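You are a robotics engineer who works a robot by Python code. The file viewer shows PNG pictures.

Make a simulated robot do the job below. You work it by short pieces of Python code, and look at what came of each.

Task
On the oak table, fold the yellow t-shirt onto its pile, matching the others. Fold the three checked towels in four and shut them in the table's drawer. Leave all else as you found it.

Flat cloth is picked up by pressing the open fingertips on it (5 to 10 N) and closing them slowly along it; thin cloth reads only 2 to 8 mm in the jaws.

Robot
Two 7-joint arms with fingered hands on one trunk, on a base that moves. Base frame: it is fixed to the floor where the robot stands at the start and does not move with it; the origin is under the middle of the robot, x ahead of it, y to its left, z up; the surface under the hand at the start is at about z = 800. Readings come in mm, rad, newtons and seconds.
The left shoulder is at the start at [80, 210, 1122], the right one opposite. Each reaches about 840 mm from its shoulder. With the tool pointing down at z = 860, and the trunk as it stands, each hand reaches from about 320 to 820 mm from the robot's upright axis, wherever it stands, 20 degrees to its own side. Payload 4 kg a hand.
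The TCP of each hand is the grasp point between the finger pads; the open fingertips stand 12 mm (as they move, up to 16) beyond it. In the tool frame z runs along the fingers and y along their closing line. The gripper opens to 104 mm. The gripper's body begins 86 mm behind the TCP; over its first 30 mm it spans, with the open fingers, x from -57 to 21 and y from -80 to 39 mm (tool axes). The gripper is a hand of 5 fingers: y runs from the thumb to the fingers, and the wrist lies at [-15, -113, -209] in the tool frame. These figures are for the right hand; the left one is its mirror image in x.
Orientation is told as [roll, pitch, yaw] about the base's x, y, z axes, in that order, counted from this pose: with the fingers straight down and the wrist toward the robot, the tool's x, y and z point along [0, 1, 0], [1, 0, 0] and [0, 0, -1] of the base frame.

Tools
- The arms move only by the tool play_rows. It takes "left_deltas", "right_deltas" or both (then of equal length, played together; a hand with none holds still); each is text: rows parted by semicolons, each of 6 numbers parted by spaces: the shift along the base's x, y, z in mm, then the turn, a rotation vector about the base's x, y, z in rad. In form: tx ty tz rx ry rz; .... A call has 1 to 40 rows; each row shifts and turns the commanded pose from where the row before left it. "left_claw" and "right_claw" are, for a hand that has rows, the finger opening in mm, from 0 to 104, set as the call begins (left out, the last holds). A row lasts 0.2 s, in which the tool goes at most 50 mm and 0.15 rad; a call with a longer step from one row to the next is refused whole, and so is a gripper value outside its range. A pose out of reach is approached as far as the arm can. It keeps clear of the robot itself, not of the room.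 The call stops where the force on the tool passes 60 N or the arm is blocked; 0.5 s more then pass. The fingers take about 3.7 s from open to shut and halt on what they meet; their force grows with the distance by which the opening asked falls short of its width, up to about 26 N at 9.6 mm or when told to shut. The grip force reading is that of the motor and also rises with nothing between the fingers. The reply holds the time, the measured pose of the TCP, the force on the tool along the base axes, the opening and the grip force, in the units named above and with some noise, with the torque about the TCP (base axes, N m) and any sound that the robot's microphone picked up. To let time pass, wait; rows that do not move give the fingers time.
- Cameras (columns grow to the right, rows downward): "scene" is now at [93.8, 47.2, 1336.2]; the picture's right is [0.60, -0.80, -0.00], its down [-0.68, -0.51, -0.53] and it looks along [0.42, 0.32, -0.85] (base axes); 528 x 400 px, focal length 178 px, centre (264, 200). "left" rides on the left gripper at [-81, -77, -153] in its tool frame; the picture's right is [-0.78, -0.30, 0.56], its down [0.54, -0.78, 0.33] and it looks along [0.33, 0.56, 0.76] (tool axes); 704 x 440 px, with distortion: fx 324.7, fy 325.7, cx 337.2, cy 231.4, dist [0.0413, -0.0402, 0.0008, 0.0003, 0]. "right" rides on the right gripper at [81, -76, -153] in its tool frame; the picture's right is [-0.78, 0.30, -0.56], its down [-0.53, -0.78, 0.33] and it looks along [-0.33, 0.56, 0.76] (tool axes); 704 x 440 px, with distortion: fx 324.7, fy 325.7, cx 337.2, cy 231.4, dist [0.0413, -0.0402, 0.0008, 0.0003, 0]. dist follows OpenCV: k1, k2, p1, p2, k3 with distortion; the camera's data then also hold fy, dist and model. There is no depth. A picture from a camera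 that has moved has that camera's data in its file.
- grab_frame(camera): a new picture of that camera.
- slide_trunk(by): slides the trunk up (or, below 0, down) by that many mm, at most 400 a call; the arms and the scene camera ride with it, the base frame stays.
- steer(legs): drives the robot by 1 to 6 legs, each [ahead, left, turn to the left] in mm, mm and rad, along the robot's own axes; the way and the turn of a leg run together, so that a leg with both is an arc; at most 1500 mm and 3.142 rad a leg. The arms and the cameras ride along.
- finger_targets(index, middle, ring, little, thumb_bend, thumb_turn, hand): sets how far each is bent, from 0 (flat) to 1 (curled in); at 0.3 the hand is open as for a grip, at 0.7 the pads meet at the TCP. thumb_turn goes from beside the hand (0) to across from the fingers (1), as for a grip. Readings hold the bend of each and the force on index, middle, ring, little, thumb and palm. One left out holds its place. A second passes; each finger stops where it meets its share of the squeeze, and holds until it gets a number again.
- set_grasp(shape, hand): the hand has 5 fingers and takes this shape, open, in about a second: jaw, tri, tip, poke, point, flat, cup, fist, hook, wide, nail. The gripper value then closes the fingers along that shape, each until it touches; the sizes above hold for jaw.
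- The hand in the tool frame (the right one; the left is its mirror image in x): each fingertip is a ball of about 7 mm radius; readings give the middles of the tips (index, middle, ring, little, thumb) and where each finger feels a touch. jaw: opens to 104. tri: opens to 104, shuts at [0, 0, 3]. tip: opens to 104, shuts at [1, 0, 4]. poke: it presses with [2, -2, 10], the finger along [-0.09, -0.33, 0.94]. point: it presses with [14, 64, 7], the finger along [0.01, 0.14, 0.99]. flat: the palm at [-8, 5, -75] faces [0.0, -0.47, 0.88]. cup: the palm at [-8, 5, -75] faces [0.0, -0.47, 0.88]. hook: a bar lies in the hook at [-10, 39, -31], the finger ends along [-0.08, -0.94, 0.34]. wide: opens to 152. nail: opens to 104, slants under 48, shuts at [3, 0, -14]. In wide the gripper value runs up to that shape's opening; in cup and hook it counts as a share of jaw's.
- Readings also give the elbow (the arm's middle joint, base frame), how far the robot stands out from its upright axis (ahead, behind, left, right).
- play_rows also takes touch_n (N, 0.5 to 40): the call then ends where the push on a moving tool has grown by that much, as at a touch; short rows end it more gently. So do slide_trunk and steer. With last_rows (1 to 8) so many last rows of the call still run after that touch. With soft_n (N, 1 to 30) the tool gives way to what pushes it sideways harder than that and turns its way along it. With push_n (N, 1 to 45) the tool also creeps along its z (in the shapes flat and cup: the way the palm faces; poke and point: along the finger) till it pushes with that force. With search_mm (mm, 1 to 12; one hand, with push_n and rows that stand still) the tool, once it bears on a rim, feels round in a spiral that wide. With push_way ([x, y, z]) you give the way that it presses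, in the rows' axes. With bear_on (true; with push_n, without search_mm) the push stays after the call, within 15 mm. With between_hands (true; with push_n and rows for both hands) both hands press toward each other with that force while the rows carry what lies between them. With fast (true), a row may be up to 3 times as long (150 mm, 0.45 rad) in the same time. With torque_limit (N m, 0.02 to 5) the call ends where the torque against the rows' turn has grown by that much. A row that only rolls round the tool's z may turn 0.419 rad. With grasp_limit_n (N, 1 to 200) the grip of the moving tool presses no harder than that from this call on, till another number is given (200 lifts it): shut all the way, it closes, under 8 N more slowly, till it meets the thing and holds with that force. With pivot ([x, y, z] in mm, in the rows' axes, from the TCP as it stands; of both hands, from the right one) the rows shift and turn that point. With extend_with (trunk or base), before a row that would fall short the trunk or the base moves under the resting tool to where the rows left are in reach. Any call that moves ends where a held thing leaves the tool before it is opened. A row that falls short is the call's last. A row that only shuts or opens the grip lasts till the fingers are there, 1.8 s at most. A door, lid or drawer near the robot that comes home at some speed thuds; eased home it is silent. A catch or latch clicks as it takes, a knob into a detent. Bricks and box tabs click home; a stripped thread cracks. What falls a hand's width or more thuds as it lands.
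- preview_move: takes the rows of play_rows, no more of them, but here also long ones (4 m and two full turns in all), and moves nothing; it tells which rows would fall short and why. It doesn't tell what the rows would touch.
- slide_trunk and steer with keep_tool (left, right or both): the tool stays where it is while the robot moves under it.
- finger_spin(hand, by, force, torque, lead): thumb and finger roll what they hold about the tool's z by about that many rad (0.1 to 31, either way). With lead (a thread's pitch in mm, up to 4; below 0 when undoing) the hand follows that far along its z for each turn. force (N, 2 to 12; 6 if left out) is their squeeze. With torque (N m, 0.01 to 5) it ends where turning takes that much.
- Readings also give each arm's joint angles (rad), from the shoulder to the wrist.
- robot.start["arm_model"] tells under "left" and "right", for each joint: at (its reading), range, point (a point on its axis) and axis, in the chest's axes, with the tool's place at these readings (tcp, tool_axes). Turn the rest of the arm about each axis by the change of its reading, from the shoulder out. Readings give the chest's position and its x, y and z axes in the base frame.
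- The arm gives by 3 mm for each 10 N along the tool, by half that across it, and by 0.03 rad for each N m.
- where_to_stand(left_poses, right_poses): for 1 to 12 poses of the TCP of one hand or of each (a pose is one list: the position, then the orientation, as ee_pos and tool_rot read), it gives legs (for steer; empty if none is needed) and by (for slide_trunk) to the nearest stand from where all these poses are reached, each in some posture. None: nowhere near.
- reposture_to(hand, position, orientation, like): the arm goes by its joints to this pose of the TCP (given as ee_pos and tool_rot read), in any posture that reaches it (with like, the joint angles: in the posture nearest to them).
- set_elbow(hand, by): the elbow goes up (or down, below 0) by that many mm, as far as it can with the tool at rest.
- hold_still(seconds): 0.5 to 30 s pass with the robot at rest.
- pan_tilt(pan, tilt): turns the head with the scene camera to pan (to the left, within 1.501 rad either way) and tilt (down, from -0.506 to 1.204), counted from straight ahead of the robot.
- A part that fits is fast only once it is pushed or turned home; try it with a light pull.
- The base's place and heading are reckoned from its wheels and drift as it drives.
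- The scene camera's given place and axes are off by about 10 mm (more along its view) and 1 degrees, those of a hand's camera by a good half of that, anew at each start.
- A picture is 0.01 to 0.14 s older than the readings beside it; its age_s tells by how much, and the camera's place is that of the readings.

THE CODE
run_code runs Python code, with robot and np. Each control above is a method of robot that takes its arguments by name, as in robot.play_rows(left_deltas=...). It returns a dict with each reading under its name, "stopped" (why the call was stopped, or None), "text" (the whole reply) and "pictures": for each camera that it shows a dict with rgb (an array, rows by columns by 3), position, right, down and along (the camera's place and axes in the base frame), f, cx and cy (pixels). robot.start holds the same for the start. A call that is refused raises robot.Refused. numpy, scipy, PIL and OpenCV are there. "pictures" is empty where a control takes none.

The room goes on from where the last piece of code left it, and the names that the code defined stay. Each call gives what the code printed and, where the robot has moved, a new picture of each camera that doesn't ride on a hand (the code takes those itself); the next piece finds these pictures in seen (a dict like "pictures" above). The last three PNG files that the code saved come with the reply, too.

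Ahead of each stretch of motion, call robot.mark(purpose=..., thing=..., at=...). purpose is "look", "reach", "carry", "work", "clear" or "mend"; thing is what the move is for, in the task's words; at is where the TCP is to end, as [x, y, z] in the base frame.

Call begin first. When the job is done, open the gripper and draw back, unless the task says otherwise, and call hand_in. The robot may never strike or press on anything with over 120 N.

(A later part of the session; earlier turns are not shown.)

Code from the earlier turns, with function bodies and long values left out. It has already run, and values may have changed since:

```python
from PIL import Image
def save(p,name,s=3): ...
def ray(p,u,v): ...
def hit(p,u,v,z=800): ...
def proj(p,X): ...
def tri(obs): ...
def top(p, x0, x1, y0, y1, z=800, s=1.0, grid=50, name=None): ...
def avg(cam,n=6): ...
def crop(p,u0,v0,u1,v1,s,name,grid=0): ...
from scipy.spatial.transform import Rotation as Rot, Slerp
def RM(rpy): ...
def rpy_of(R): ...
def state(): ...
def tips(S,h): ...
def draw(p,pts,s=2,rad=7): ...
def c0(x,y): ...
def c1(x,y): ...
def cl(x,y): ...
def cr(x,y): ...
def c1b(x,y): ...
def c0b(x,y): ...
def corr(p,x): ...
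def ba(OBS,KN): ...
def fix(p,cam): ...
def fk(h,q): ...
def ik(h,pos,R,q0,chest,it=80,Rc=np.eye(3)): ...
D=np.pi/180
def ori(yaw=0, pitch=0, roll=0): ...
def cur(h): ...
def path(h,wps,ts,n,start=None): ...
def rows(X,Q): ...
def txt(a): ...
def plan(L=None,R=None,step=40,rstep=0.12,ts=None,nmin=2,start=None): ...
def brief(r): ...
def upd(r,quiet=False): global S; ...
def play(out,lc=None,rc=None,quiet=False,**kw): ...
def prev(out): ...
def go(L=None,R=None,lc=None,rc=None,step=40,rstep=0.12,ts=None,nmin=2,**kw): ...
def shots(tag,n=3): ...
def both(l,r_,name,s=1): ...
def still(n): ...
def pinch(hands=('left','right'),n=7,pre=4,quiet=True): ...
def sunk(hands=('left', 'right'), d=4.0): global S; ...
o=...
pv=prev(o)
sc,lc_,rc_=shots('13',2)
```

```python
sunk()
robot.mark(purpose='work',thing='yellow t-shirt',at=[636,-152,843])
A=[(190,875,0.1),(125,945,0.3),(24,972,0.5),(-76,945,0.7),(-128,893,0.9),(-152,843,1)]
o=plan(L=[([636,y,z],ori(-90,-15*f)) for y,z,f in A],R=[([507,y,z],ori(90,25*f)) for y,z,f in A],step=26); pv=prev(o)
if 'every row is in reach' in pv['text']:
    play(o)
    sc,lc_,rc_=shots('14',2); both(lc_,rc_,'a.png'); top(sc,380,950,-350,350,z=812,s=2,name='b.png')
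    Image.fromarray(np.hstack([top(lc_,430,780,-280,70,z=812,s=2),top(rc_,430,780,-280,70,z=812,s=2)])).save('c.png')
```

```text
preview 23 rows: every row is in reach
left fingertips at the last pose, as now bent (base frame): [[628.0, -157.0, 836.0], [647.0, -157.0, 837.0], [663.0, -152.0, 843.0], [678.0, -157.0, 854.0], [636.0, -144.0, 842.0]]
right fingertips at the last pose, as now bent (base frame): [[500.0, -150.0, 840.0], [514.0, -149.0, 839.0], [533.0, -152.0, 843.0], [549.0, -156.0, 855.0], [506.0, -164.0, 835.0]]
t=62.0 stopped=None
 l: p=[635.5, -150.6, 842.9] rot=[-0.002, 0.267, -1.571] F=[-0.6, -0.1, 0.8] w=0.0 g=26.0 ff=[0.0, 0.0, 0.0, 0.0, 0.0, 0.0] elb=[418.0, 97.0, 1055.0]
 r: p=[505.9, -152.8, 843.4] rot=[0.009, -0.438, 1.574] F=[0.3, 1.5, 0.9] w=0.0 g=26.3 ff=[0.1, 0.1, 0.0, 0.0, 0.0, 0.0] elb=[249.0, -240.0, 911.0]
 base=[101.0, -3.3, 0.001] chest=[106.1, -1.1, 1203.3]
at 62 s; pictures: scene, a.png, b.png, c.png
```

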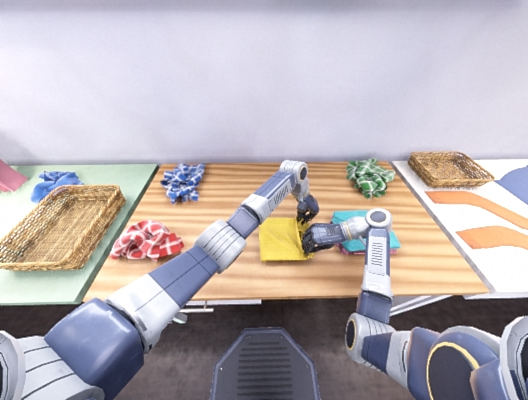

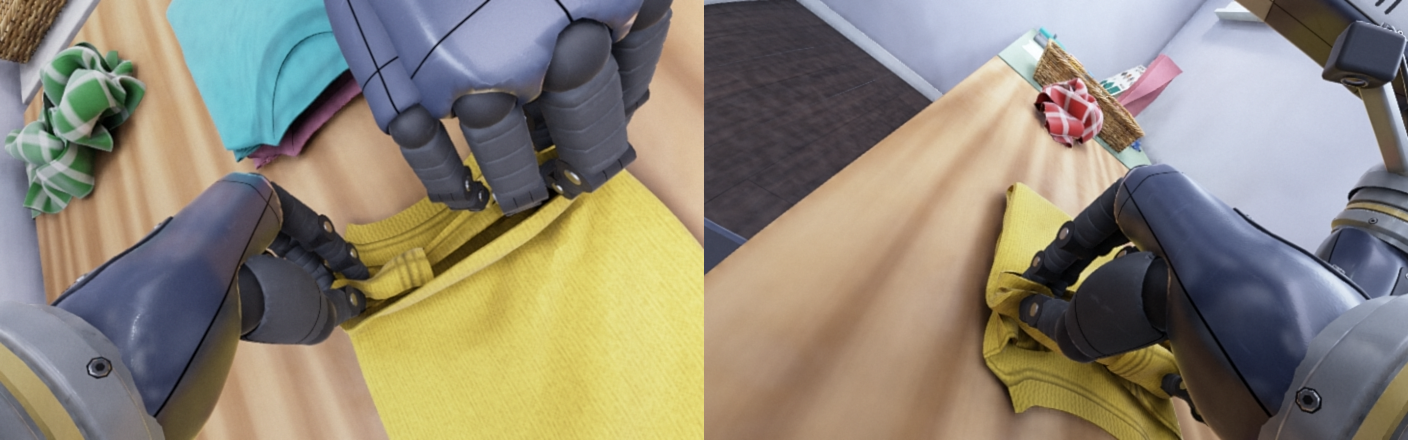

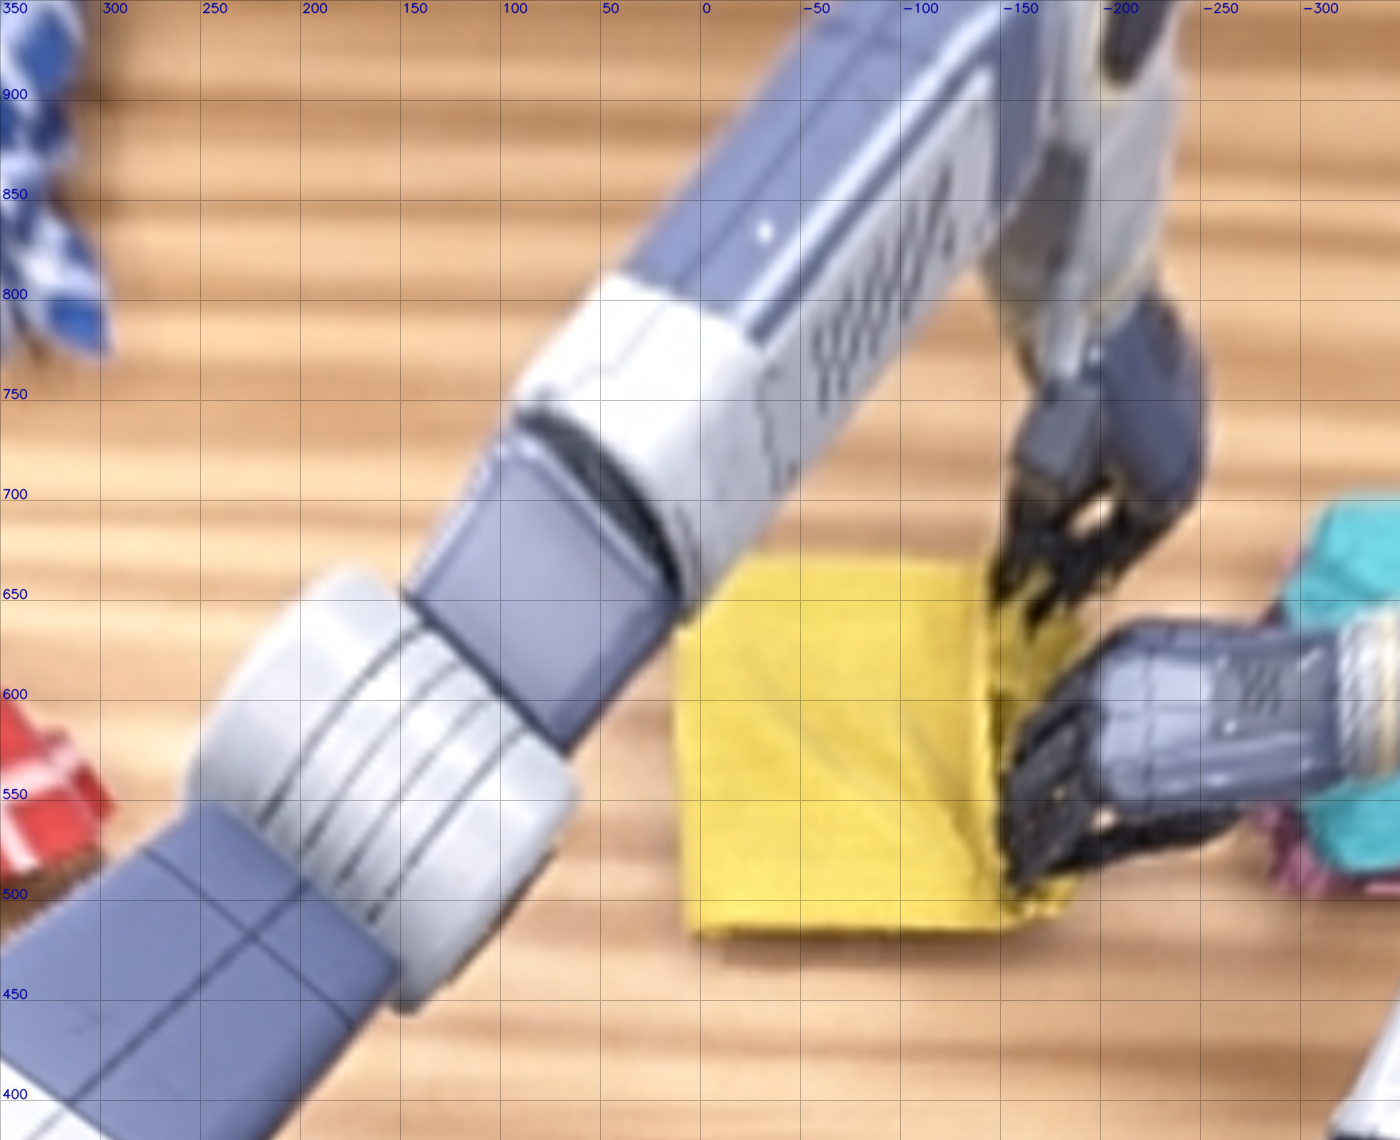

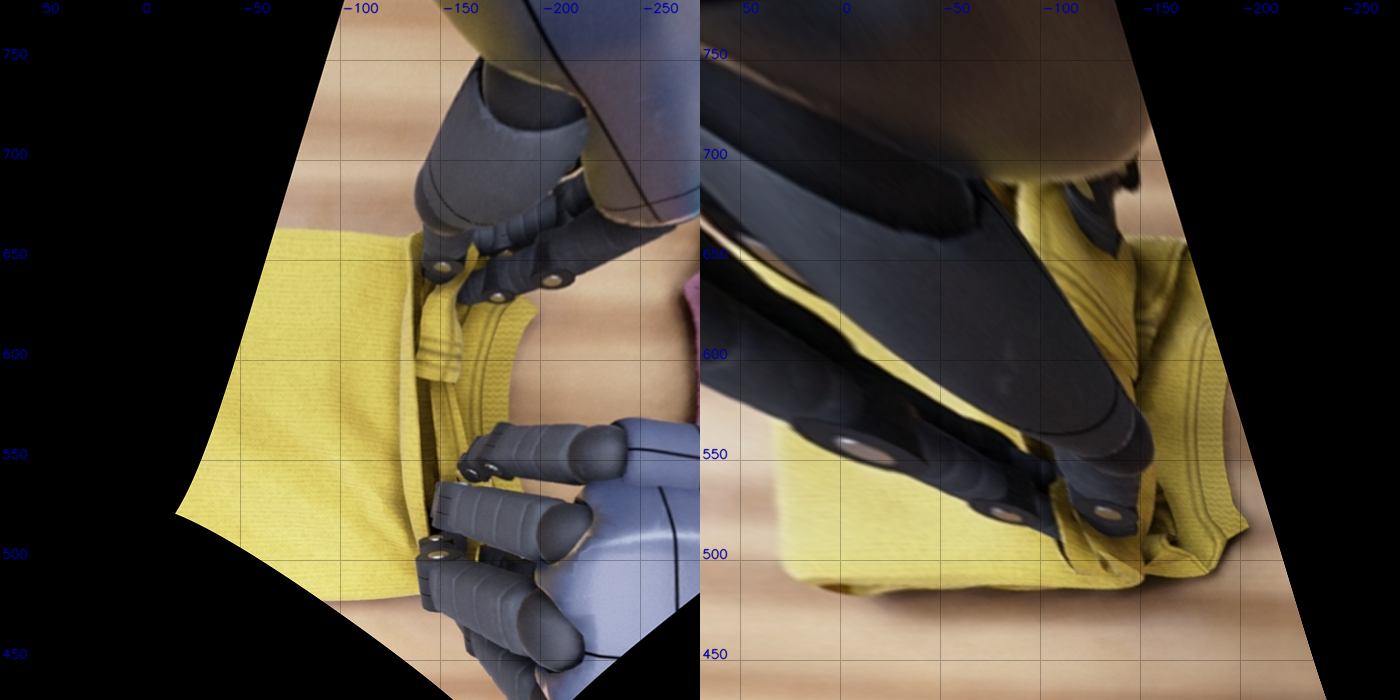

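```python
robot.mark(purpose='clear',thing='yellow t-shirt',at=[636,-195,880])
upd(robot.play_rows(left_deltas=still(1),right_deltas=still(1),left_claw=38,right_claw=38),True)
B=[(-172,838,1),(-196,845,1),(-185,895,0.7)]
o=plan(L=[([636,y,z],ori(-90,-12*f)) for y,z,f in B],R=[([507,y,z+4],ori(90,25*f)) for y,z,f in B],step=22); pv=prev(o)
play(o,quiet=True)
robot.mark(purpose='reach',thing='yellow t-shirt',at=[640,0,880])
go(L=[([640,0,880],ori(-90,0))],R=[([510,0,880],ori(90,0))],step=40)
sc,lc_,rc_=shots('15',2); both(lc_,rc_,'a.png'); top(sc,380,950,-350,350,z=815,s=2,name='b.png')
Image.fromarray(np.hstack([top(lc_,430,780,-250,100,z=815,s=2),top(rc_,430,780,-250,100,z=815,s=2)])).save('c.png')
```

```text
preview 6 rows: every row is in reach
left fingertips at the last pose, as now bent (base frame): [[630.0, -211.0, 887.0], [647.0, -210.0, 887.0], [663.0, -211.0, 891.0], [679.0, -214.0, 903.0], [636.0, -157.0, 896.0]]
right fingertips at the last pose, as now bent (base frame): [[501.0, -159.0, 903.0], [518.0, -159.0, 903.0], [534.0, -159.0, 907.0], [549.0, -161.0, 919.0], [507.0, -210.0, 888.0]]
t=67.8 stopped=None
 l: p=[640.4, 0.7, 879.4] rot=[-0.004, 0.0, -1.567] F=[-0.5, -1.2, -0.3] w=39.3 g=0.1 ff=[0.1, 0.0, 0.1, 0.0, 0.1, 0.0] elb=[386.0, 203.0, 983.0]
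 r: p=[510.1, -0.3, 879.8] rot=[-0.003, 0.002, 1.574] F=[-0.6, 0.3, -0.4] w=37.9 g=0.1 ff=[0.0, 0.0, 0.0, 0.1, 0.0, 0.1] elb=[310.0, -259.0, 935.0]
 base=[101.0, -3.3, 0.001] chest=[106.2, -0.0, 1203.5]
at 68 s; pictures: scene, a.png, b.png, c.png
```

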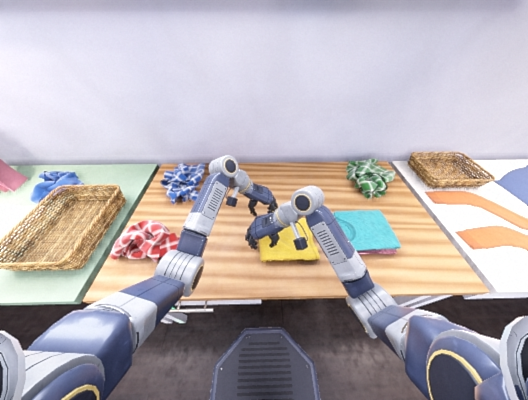

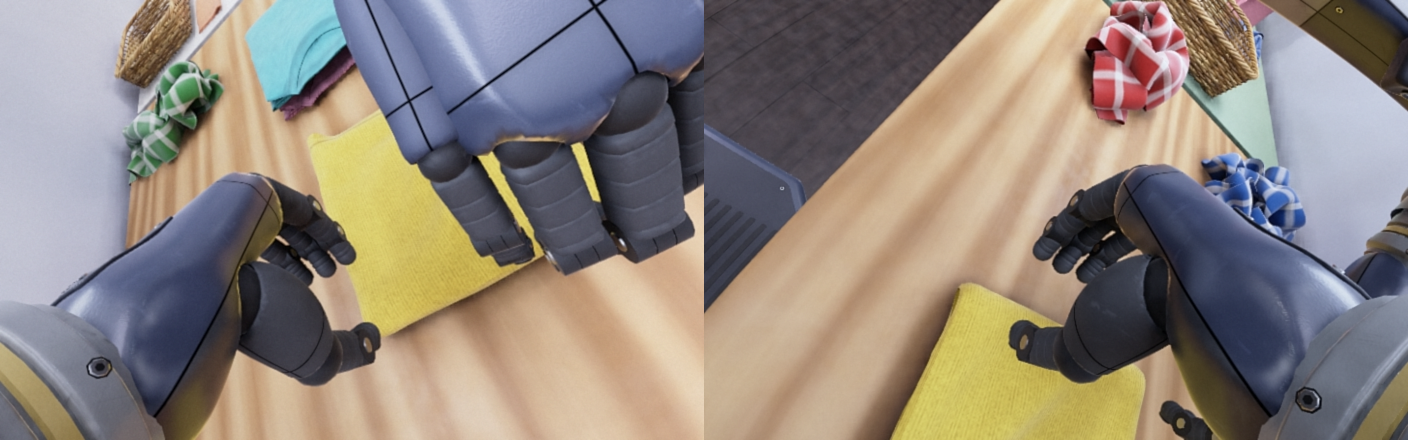

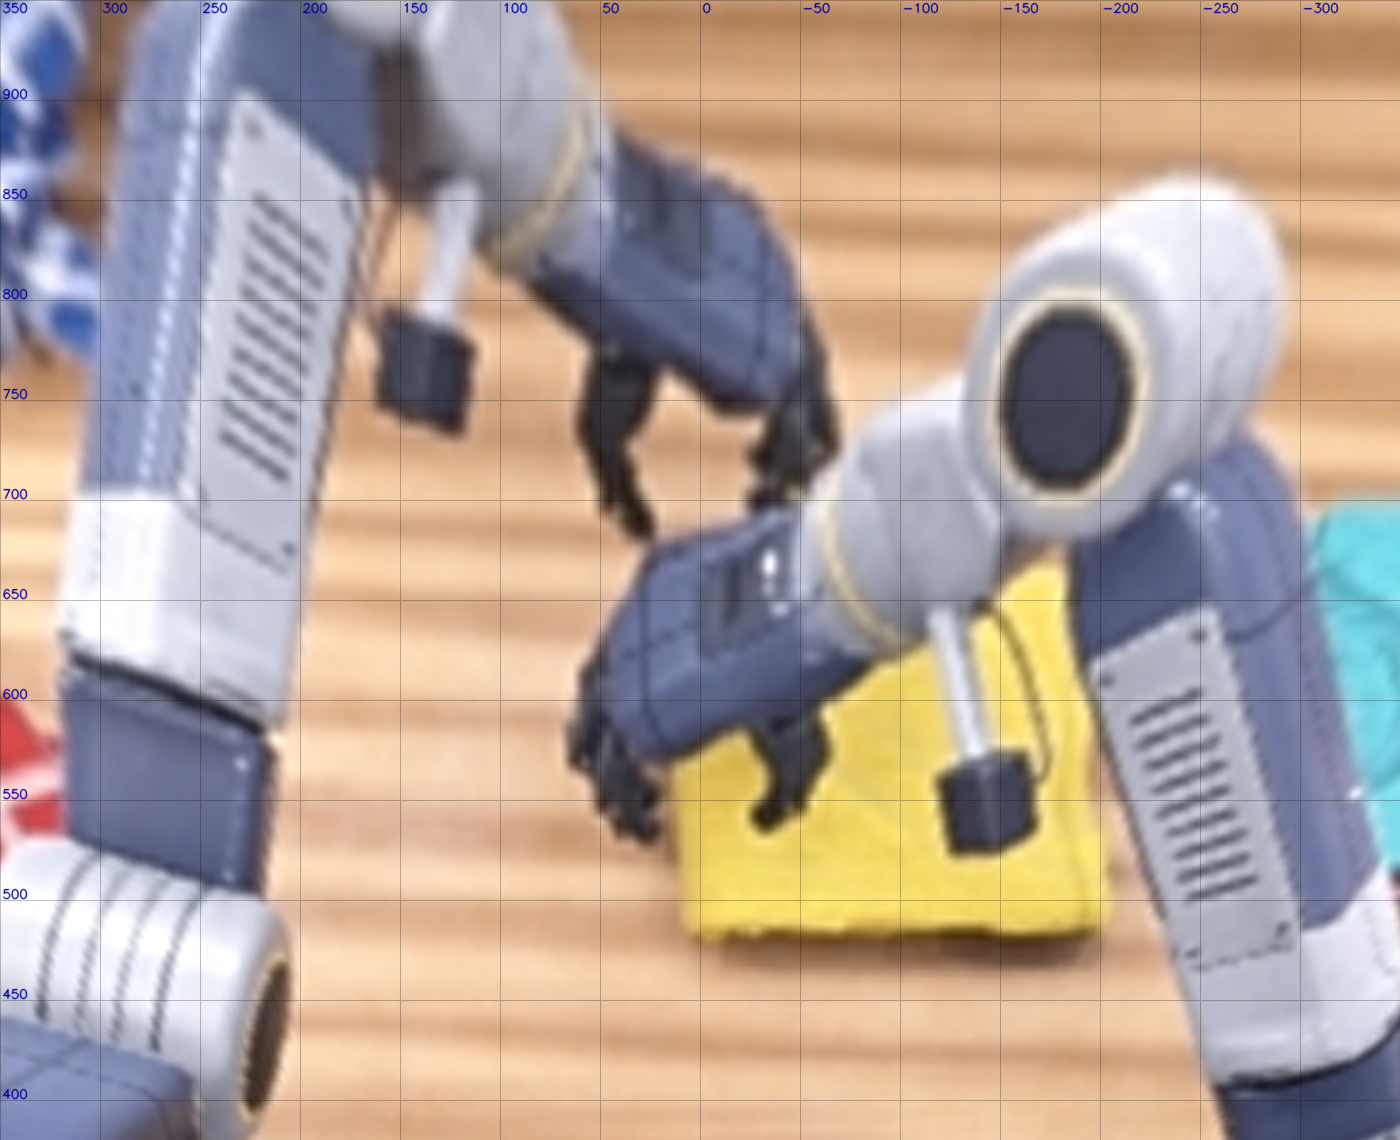

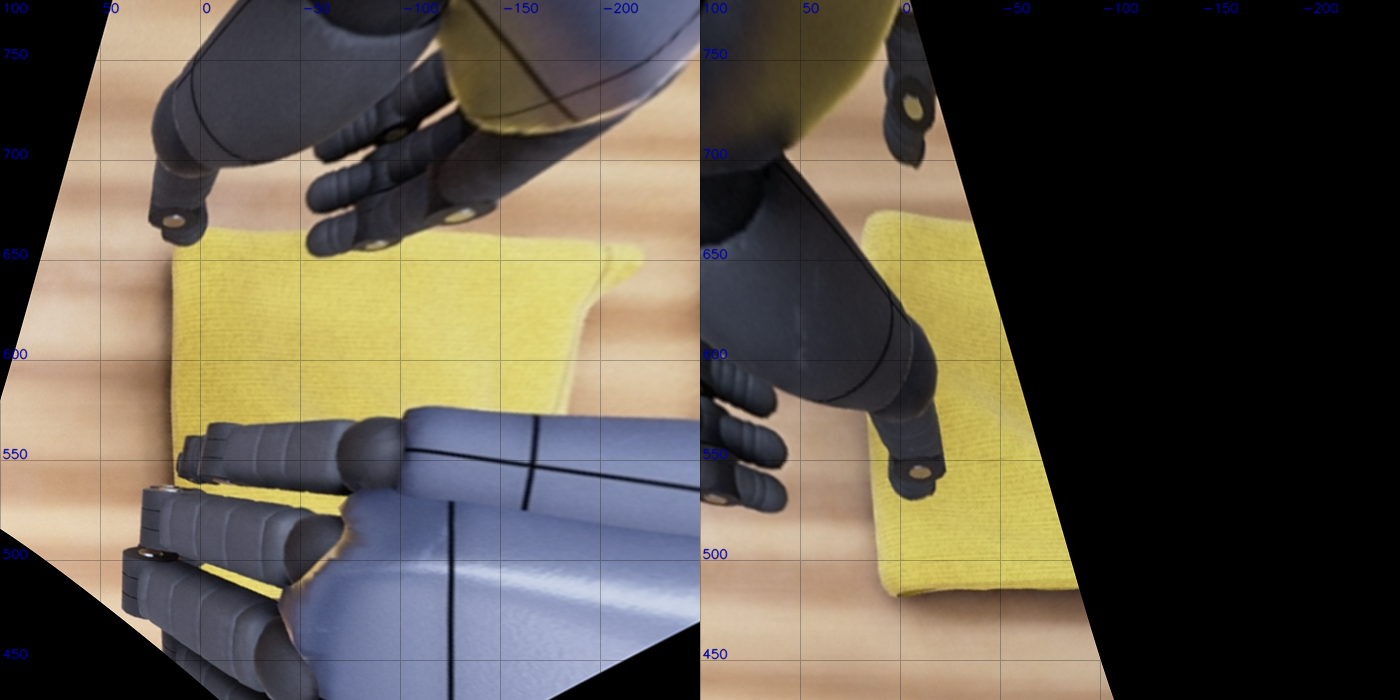

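```python
robot.mark(purpose='reach',thing='yellow t-shirt',at=[640,-2,816])
go(L=[([640,-2,824],ori(-90))],R=[([510,-6,824],ori(90))],step=25)
pinch(pre=7,n=8)
sc,lc_,rc_=shots('16',2); both(lc_,rc_,'a.png'); top(sc,380,950,-350,350,z=815,s=2,name='b.png')
```

```text
t=68.9 stopped=None
 l: p=[639.8, -2.7, 824.5] rot=[0.002, -0.002, -1.576] F=[-0.3, -0.8, 1.2] w=39.3 g=0.1 ff=[0.0, 0.0, 0.0, 0.0, 0.1, 0.0] elb=[373.0, 202.0, 971.0]
 r: p=[510.2, -6.0, 823.9] rot=[-0.003, 0.002, 1.574] F=[-0.7, 2.9, 1.9] w=37.9 g=0.0 ff=[0.1, 0.0, 0.0, 0.0, 0.1, 0.0] elb=[279.0, -256.0, 922.0]
 base=[101.0, -3.3, 0.001] chest=[106.0, -0.0, 1203.6]
pressed [([640.0, -3.0, 818.1], [0.5, 0.6, 6.4]), ([510.4, -5.5, 818.1], [-2.7, 2.0, 7.4])]
t=73.4 stopped=None
 l: p=[640.3, -3.4, 819.0] rot=[0.009, -0.007, -1.574] F=[0.5, -1.5, 7.3] w=1.8 g=25.9 ff=[0.0, 0.0, 0.0, 0.0, 0.0, 0.0] elb=[372.0, 202.0, 970.0]
 r: p=[510.1, -4.7, 817.6] rot=[0.0, -0.005, 1.574] F=[-1.0, 2.0, 9.2] w=0.0 g=26.2 ff=[0.1, 0.0, 0.0, 0.0, 0.0, 0.0] elb=[277.0, -255.0, 922.0]
 base=[101.0, -3.2, 0.001] chest=[104.6, 0.2, 1203.6]
at 74 s; pictures: scene, a.png, b.png
```

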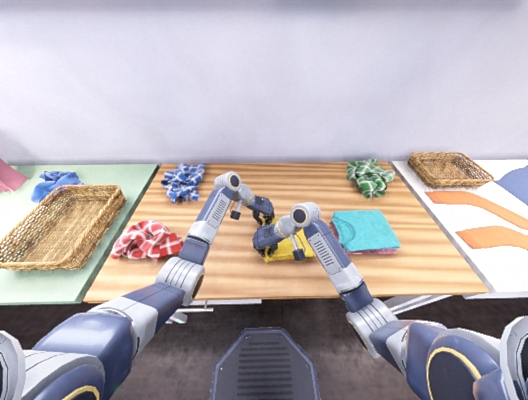

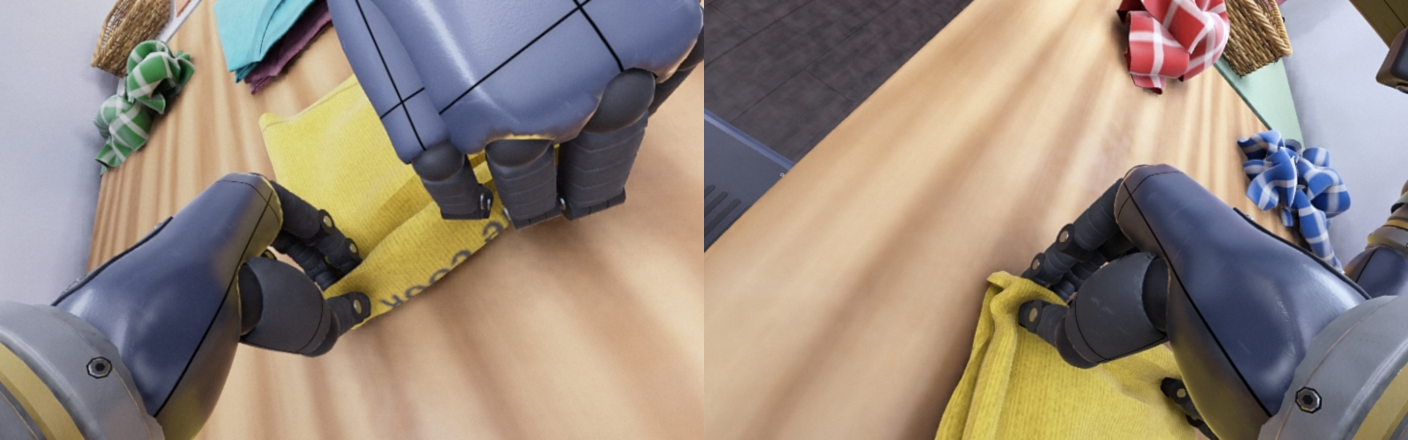

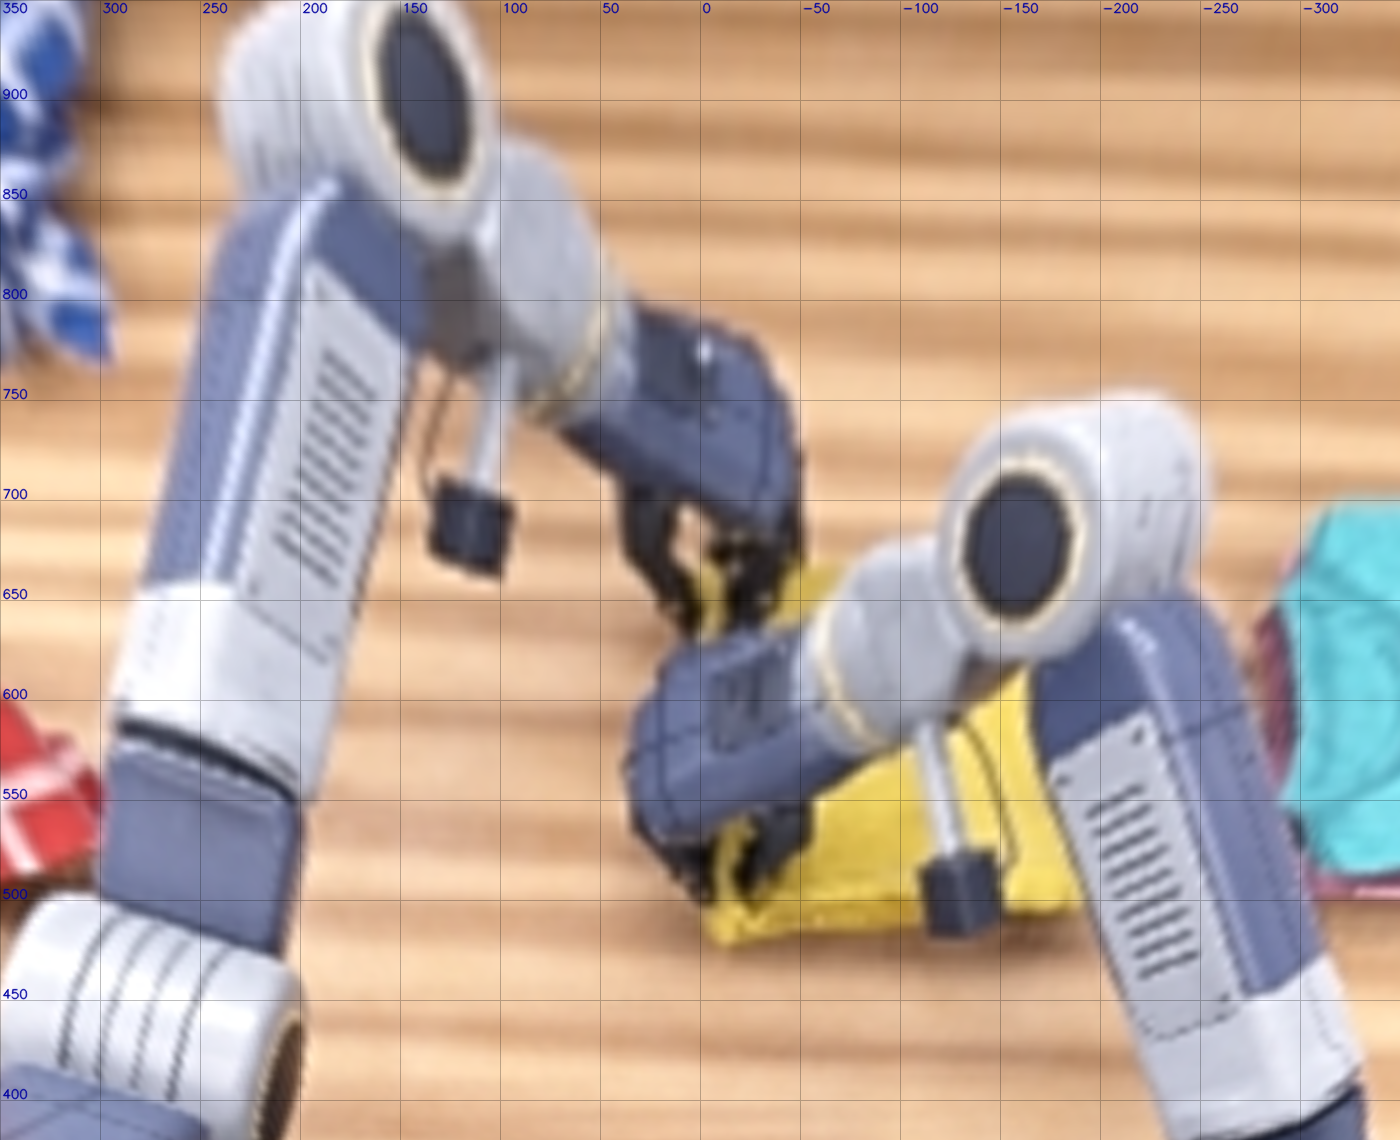

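```python
sunk()
robot.mark(purpose='carry',thing='yellow t-shirt',at=[658,-290,1065])
o=plan(L=[([640,-3,900],ori(-90)),([640,70,1065],ori(-90))],R=[([510,-5,900],ori(90)),([510,70,1065],ori(90))],step=25); pv=prev(o)
if 'every row is in reach' in pv['text']:
    play(o)
    sc,lc_,rc_=shots('17',2); both(lc_,rc_,'a.png'); crop(sc,150,80,380,280,5,'b.png',10)
```

```text
preview 13 rows: every row is in reach
left fingertips at the last pose, as now bent (base frame): [[630.0, 60.0, 1061.0], [650.0, 61.0, 1060.0], [667.0, 68.0, 1065.0], [682.0, 67.0, 1077.0], [637.0, 79.0, 1062.0]]
right fingertips at the last pose, as now bent (base frame): [[503.0, 71.0, 1062.0], [522.0, 71.0, 1062.0], [537.0, 69.0, 1065.0], [553.0, 70.0, 1078.0], [510.0, 54.0, 1064.0]]
t=76.7 stopped=None
 l: p=[639.8, 70.9, 1065.1] rot=[-0.005, 0.0, -1.567] F=[-1.3, -0.1, -0.1] w=0.7 g=25.7 ff=[0.0, 0.0, 0.0, 0.0, 0.0, 0.0] elb=[447.0, 261.0, 1070.0]
 r: p=[510.6, 69.9, 1065.9] rot=[0.002, 0.003, 1.567] F=[-0.2, -0.4, -1.5] w=0.0 g=26.1 ff=[0.0, 0.1, 0.0, 0.0, 0.1, 0.0] elb=[442.0, -225.0, 1051.0]
 base=[101.0, -3.3, 0.001] chest=[106.7, 0.5, 1203.3]
at 77 s; pictures: scene, a.png, b.png
```

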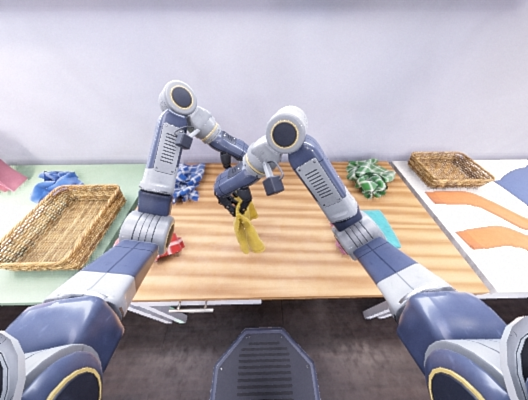

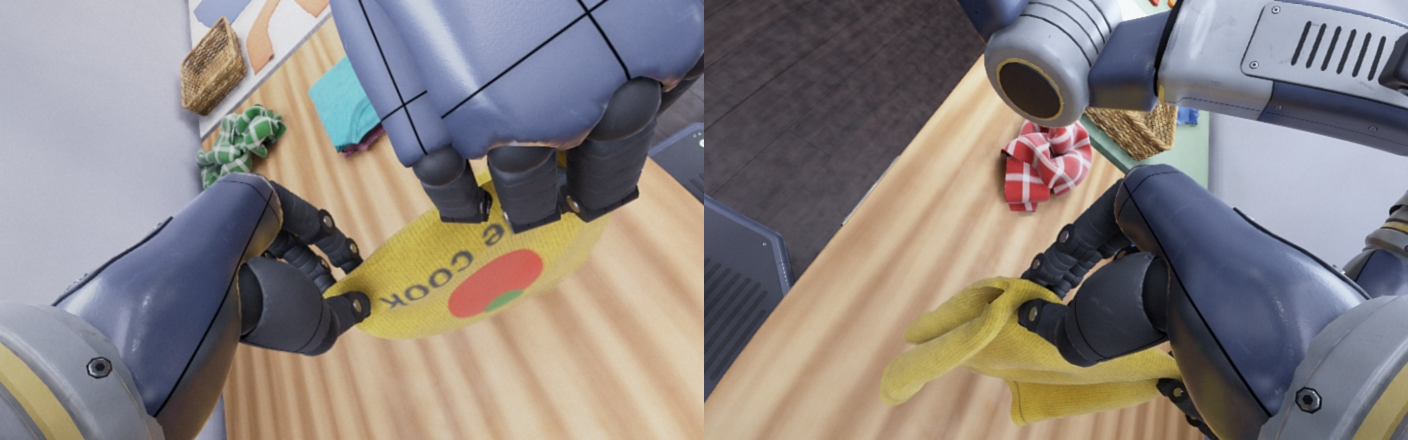

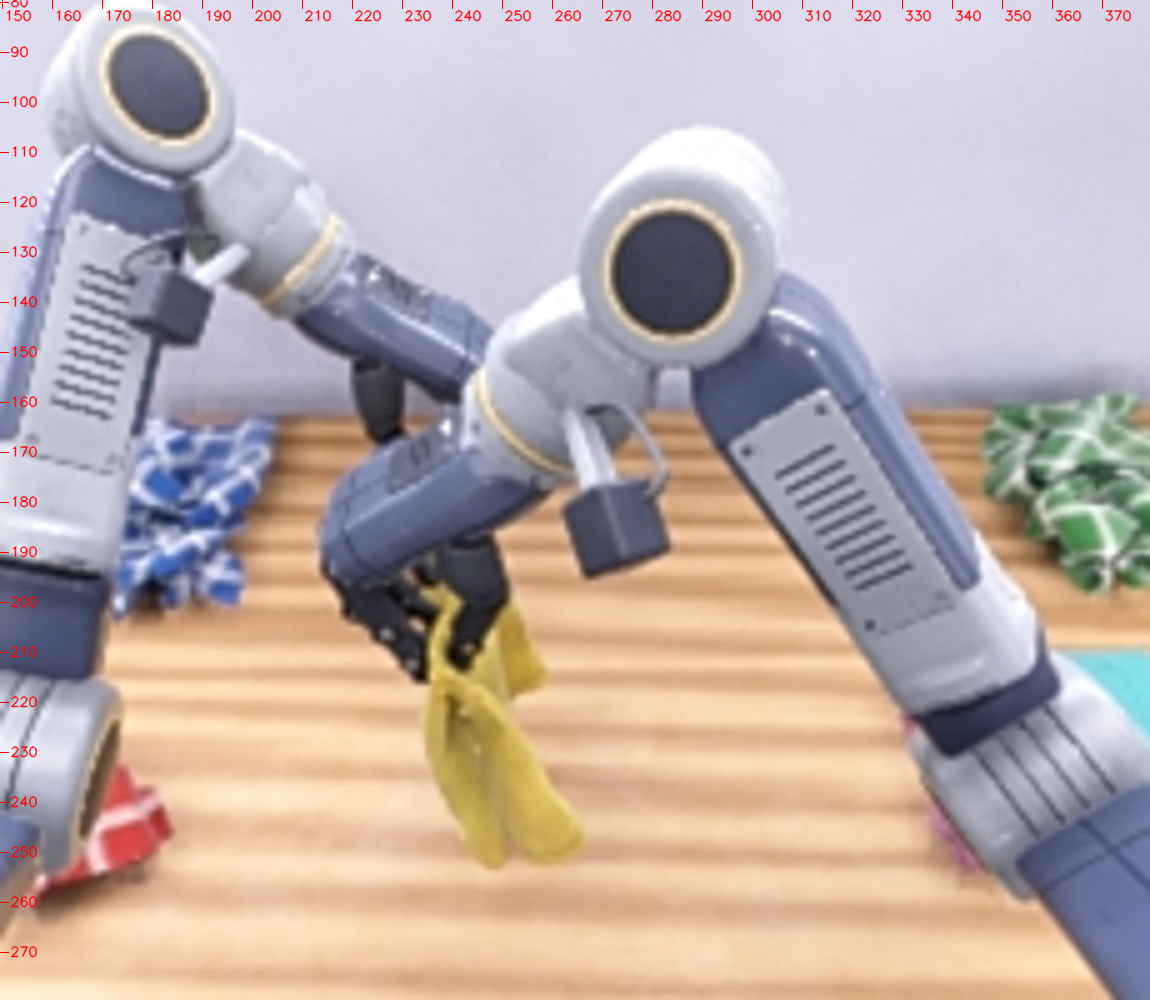

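```python
crop(rc_,150,250,500,440,4,'a.png',20); crop(sc,220,190,280,265,14,'b.png',5)
print('hem near',tri([(sc,264.5,247),(rc_,181,398)]))
print('hem far',tri([(sc,258,216),(rc_,312,422)]))
print('collar near',tri([(sc,248,252),(rc_,203,337)]))
```

```text
hem near (array([492.547,  -3.751, 900.512]), [3.5, 3.5])
hem far (array([610.833,  16.302, 908.079]), [2.8, 2.8])
collar near (array([488.784,  49.294, 875.46 ]), [2.4, 2.4])
at 77 s; pictures: a.png, b.png
```

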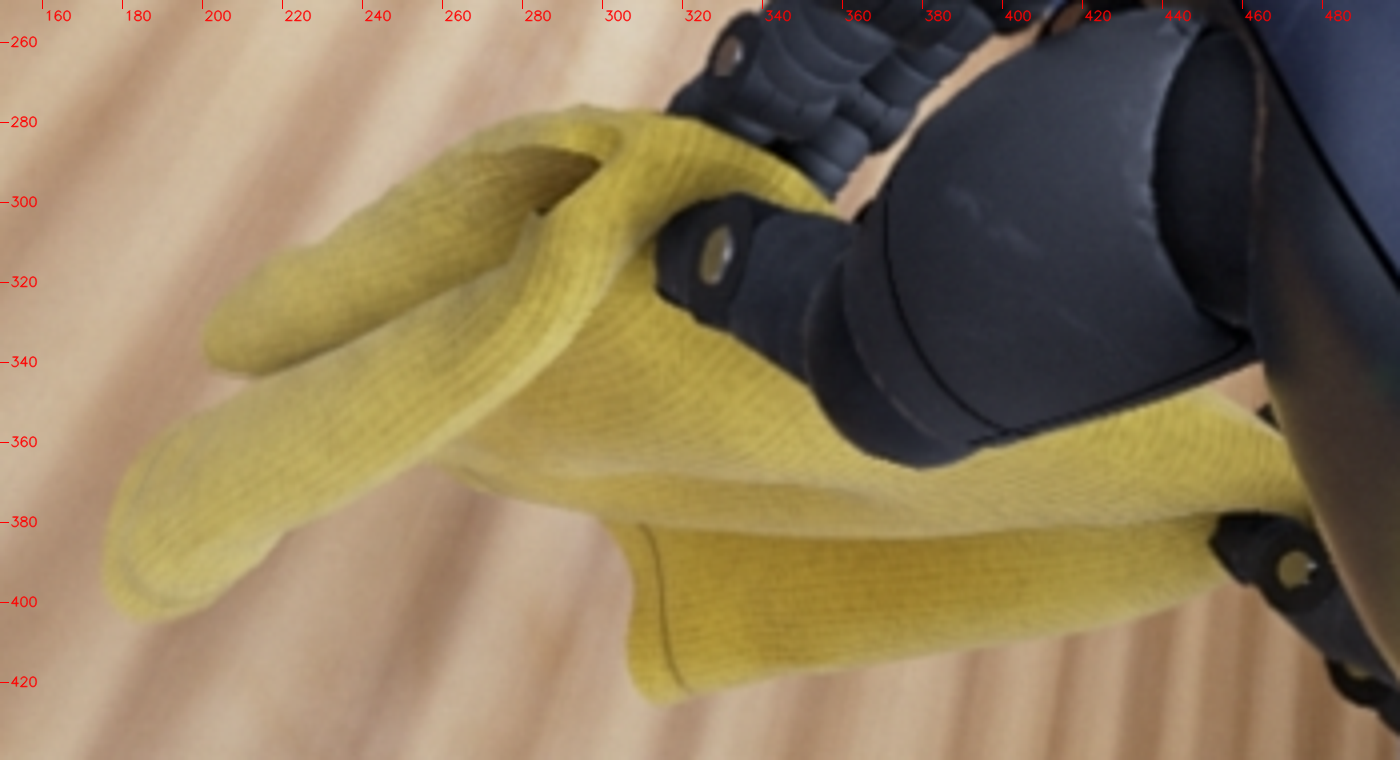

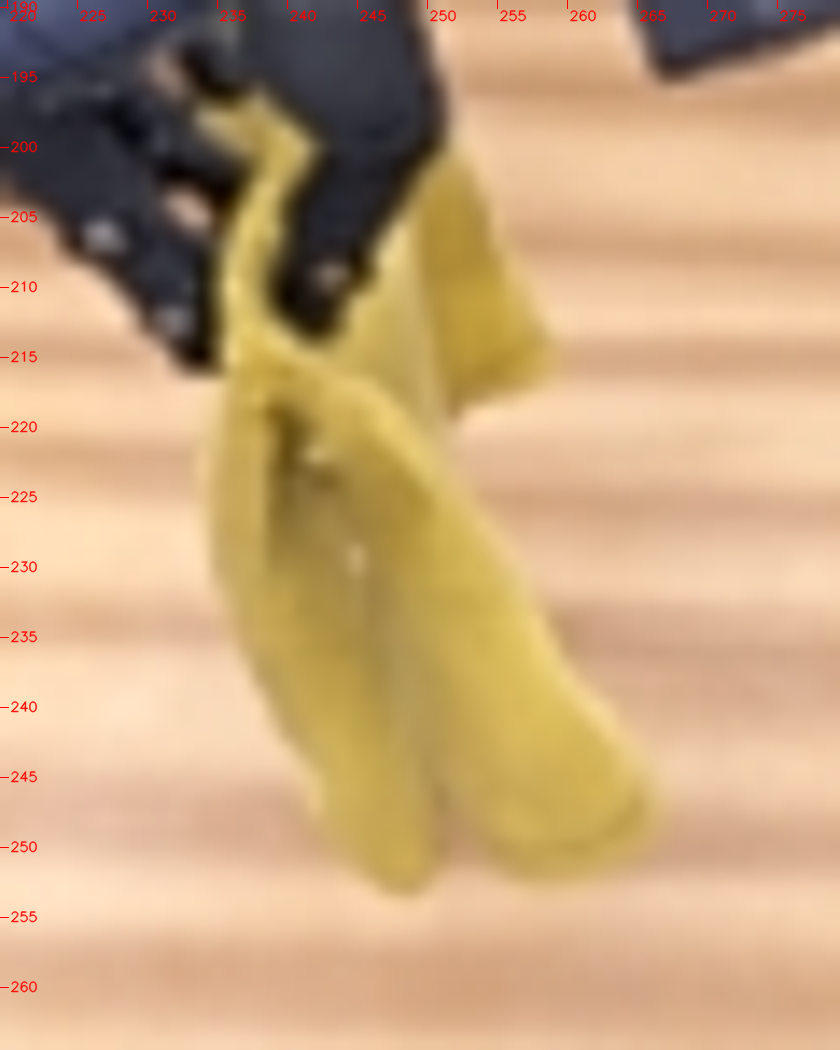

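```python
upd(robot.steer(legs=[[18,-300,0]]))
def tiltx(a,R): return Rot.from_euler('x',a*D).as_matrix()@R
o=plan(L=[([661,-240,1050],ori(-65))],R=[([526,-238,1050],ori(65))],step=15,rstep=0.08); pv=prev(o)
if 'every row is in reach' in pv['text']:
    play(o)
sc,lc_,rc_=shots('18',2); both(lc_,rc_,'a.png'); crop(sc,190,150,350,280,9,'b.png',10)
top(sc,380,950,-650,50,z=834,s=2,name='c.png')
```

```text
t=79.9 stopped=None
 l: p=[658.4, -236.1, 1064.9] rot=[-0.007, 0.004, -1.564] F=[-1.0, -0.5, 0.1] w=0.7 g=25.8 ff=[0.1, 0.0, 0.0, 0.0, 0.0, 0.0] elb=[465.0, -46.0, 1070.0]
 r: p=[529.5, -238.2, 1065.7] rot=[0.002, 0.002, 1.571] F=[0.5, 2.8, -1.2] w=0.0 g=25.9 ff=[0.0, 0.0, 0.0, 0.0, 0.0, 0.0] elb=[461.0, -532.0, 1051.0]
 base=[121.2, -309.0, 0.007] chest=[125.8, -308.9, 1203.3]
preview 6 rows: every row is in reach
left fingertips at the last pose, as now bent (base frame): [[657.0, -253.0, 1046.0], [676.0, -242.0, 1045.0], [687.0, -230.0, 1050.0], [701.0, -225.0, 1062.0], [655.0, -233.0, 1047.0]]
right fingertips at the last pose, as now bent (base frame): [[520.0, -233.0, 1046.0], [535.0, -240.0, 1045.0], [550.0, -249.0, 1049.0], [565.0, -255.0, 1062.0], [519.0, -250.0, 1047.0]]
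t=81.6 stopped=None
 l: p=[659.6, -239.0, 1049.7] rot=[-0.002, 0.0, -1.136] F=[-4.5, -0.1, 0.1] w=0.7 g=26.2 ff=[0.0, 0.0, 0.0, 0.0, 0.0, 0.1] elb=[444.0, -21.0, 1044.0]
 r: p=[527.3, -237.1, 1050.2] rot=[-0.004, 0.0, 1.134] F=[1.8, 1.8, 1.0] w=0.0 g=25.9 ff=[0.1, 0.0, 0.0, 0.0, 0.1, 0.0] elb=[448.0, -535.0, 1030.0]
 base=[121.2, -309.0, 0.007] chest=[125.4, -307.7, 1203.1]
at 82 s; pictures: scene, a.png, b.png, c.png
```

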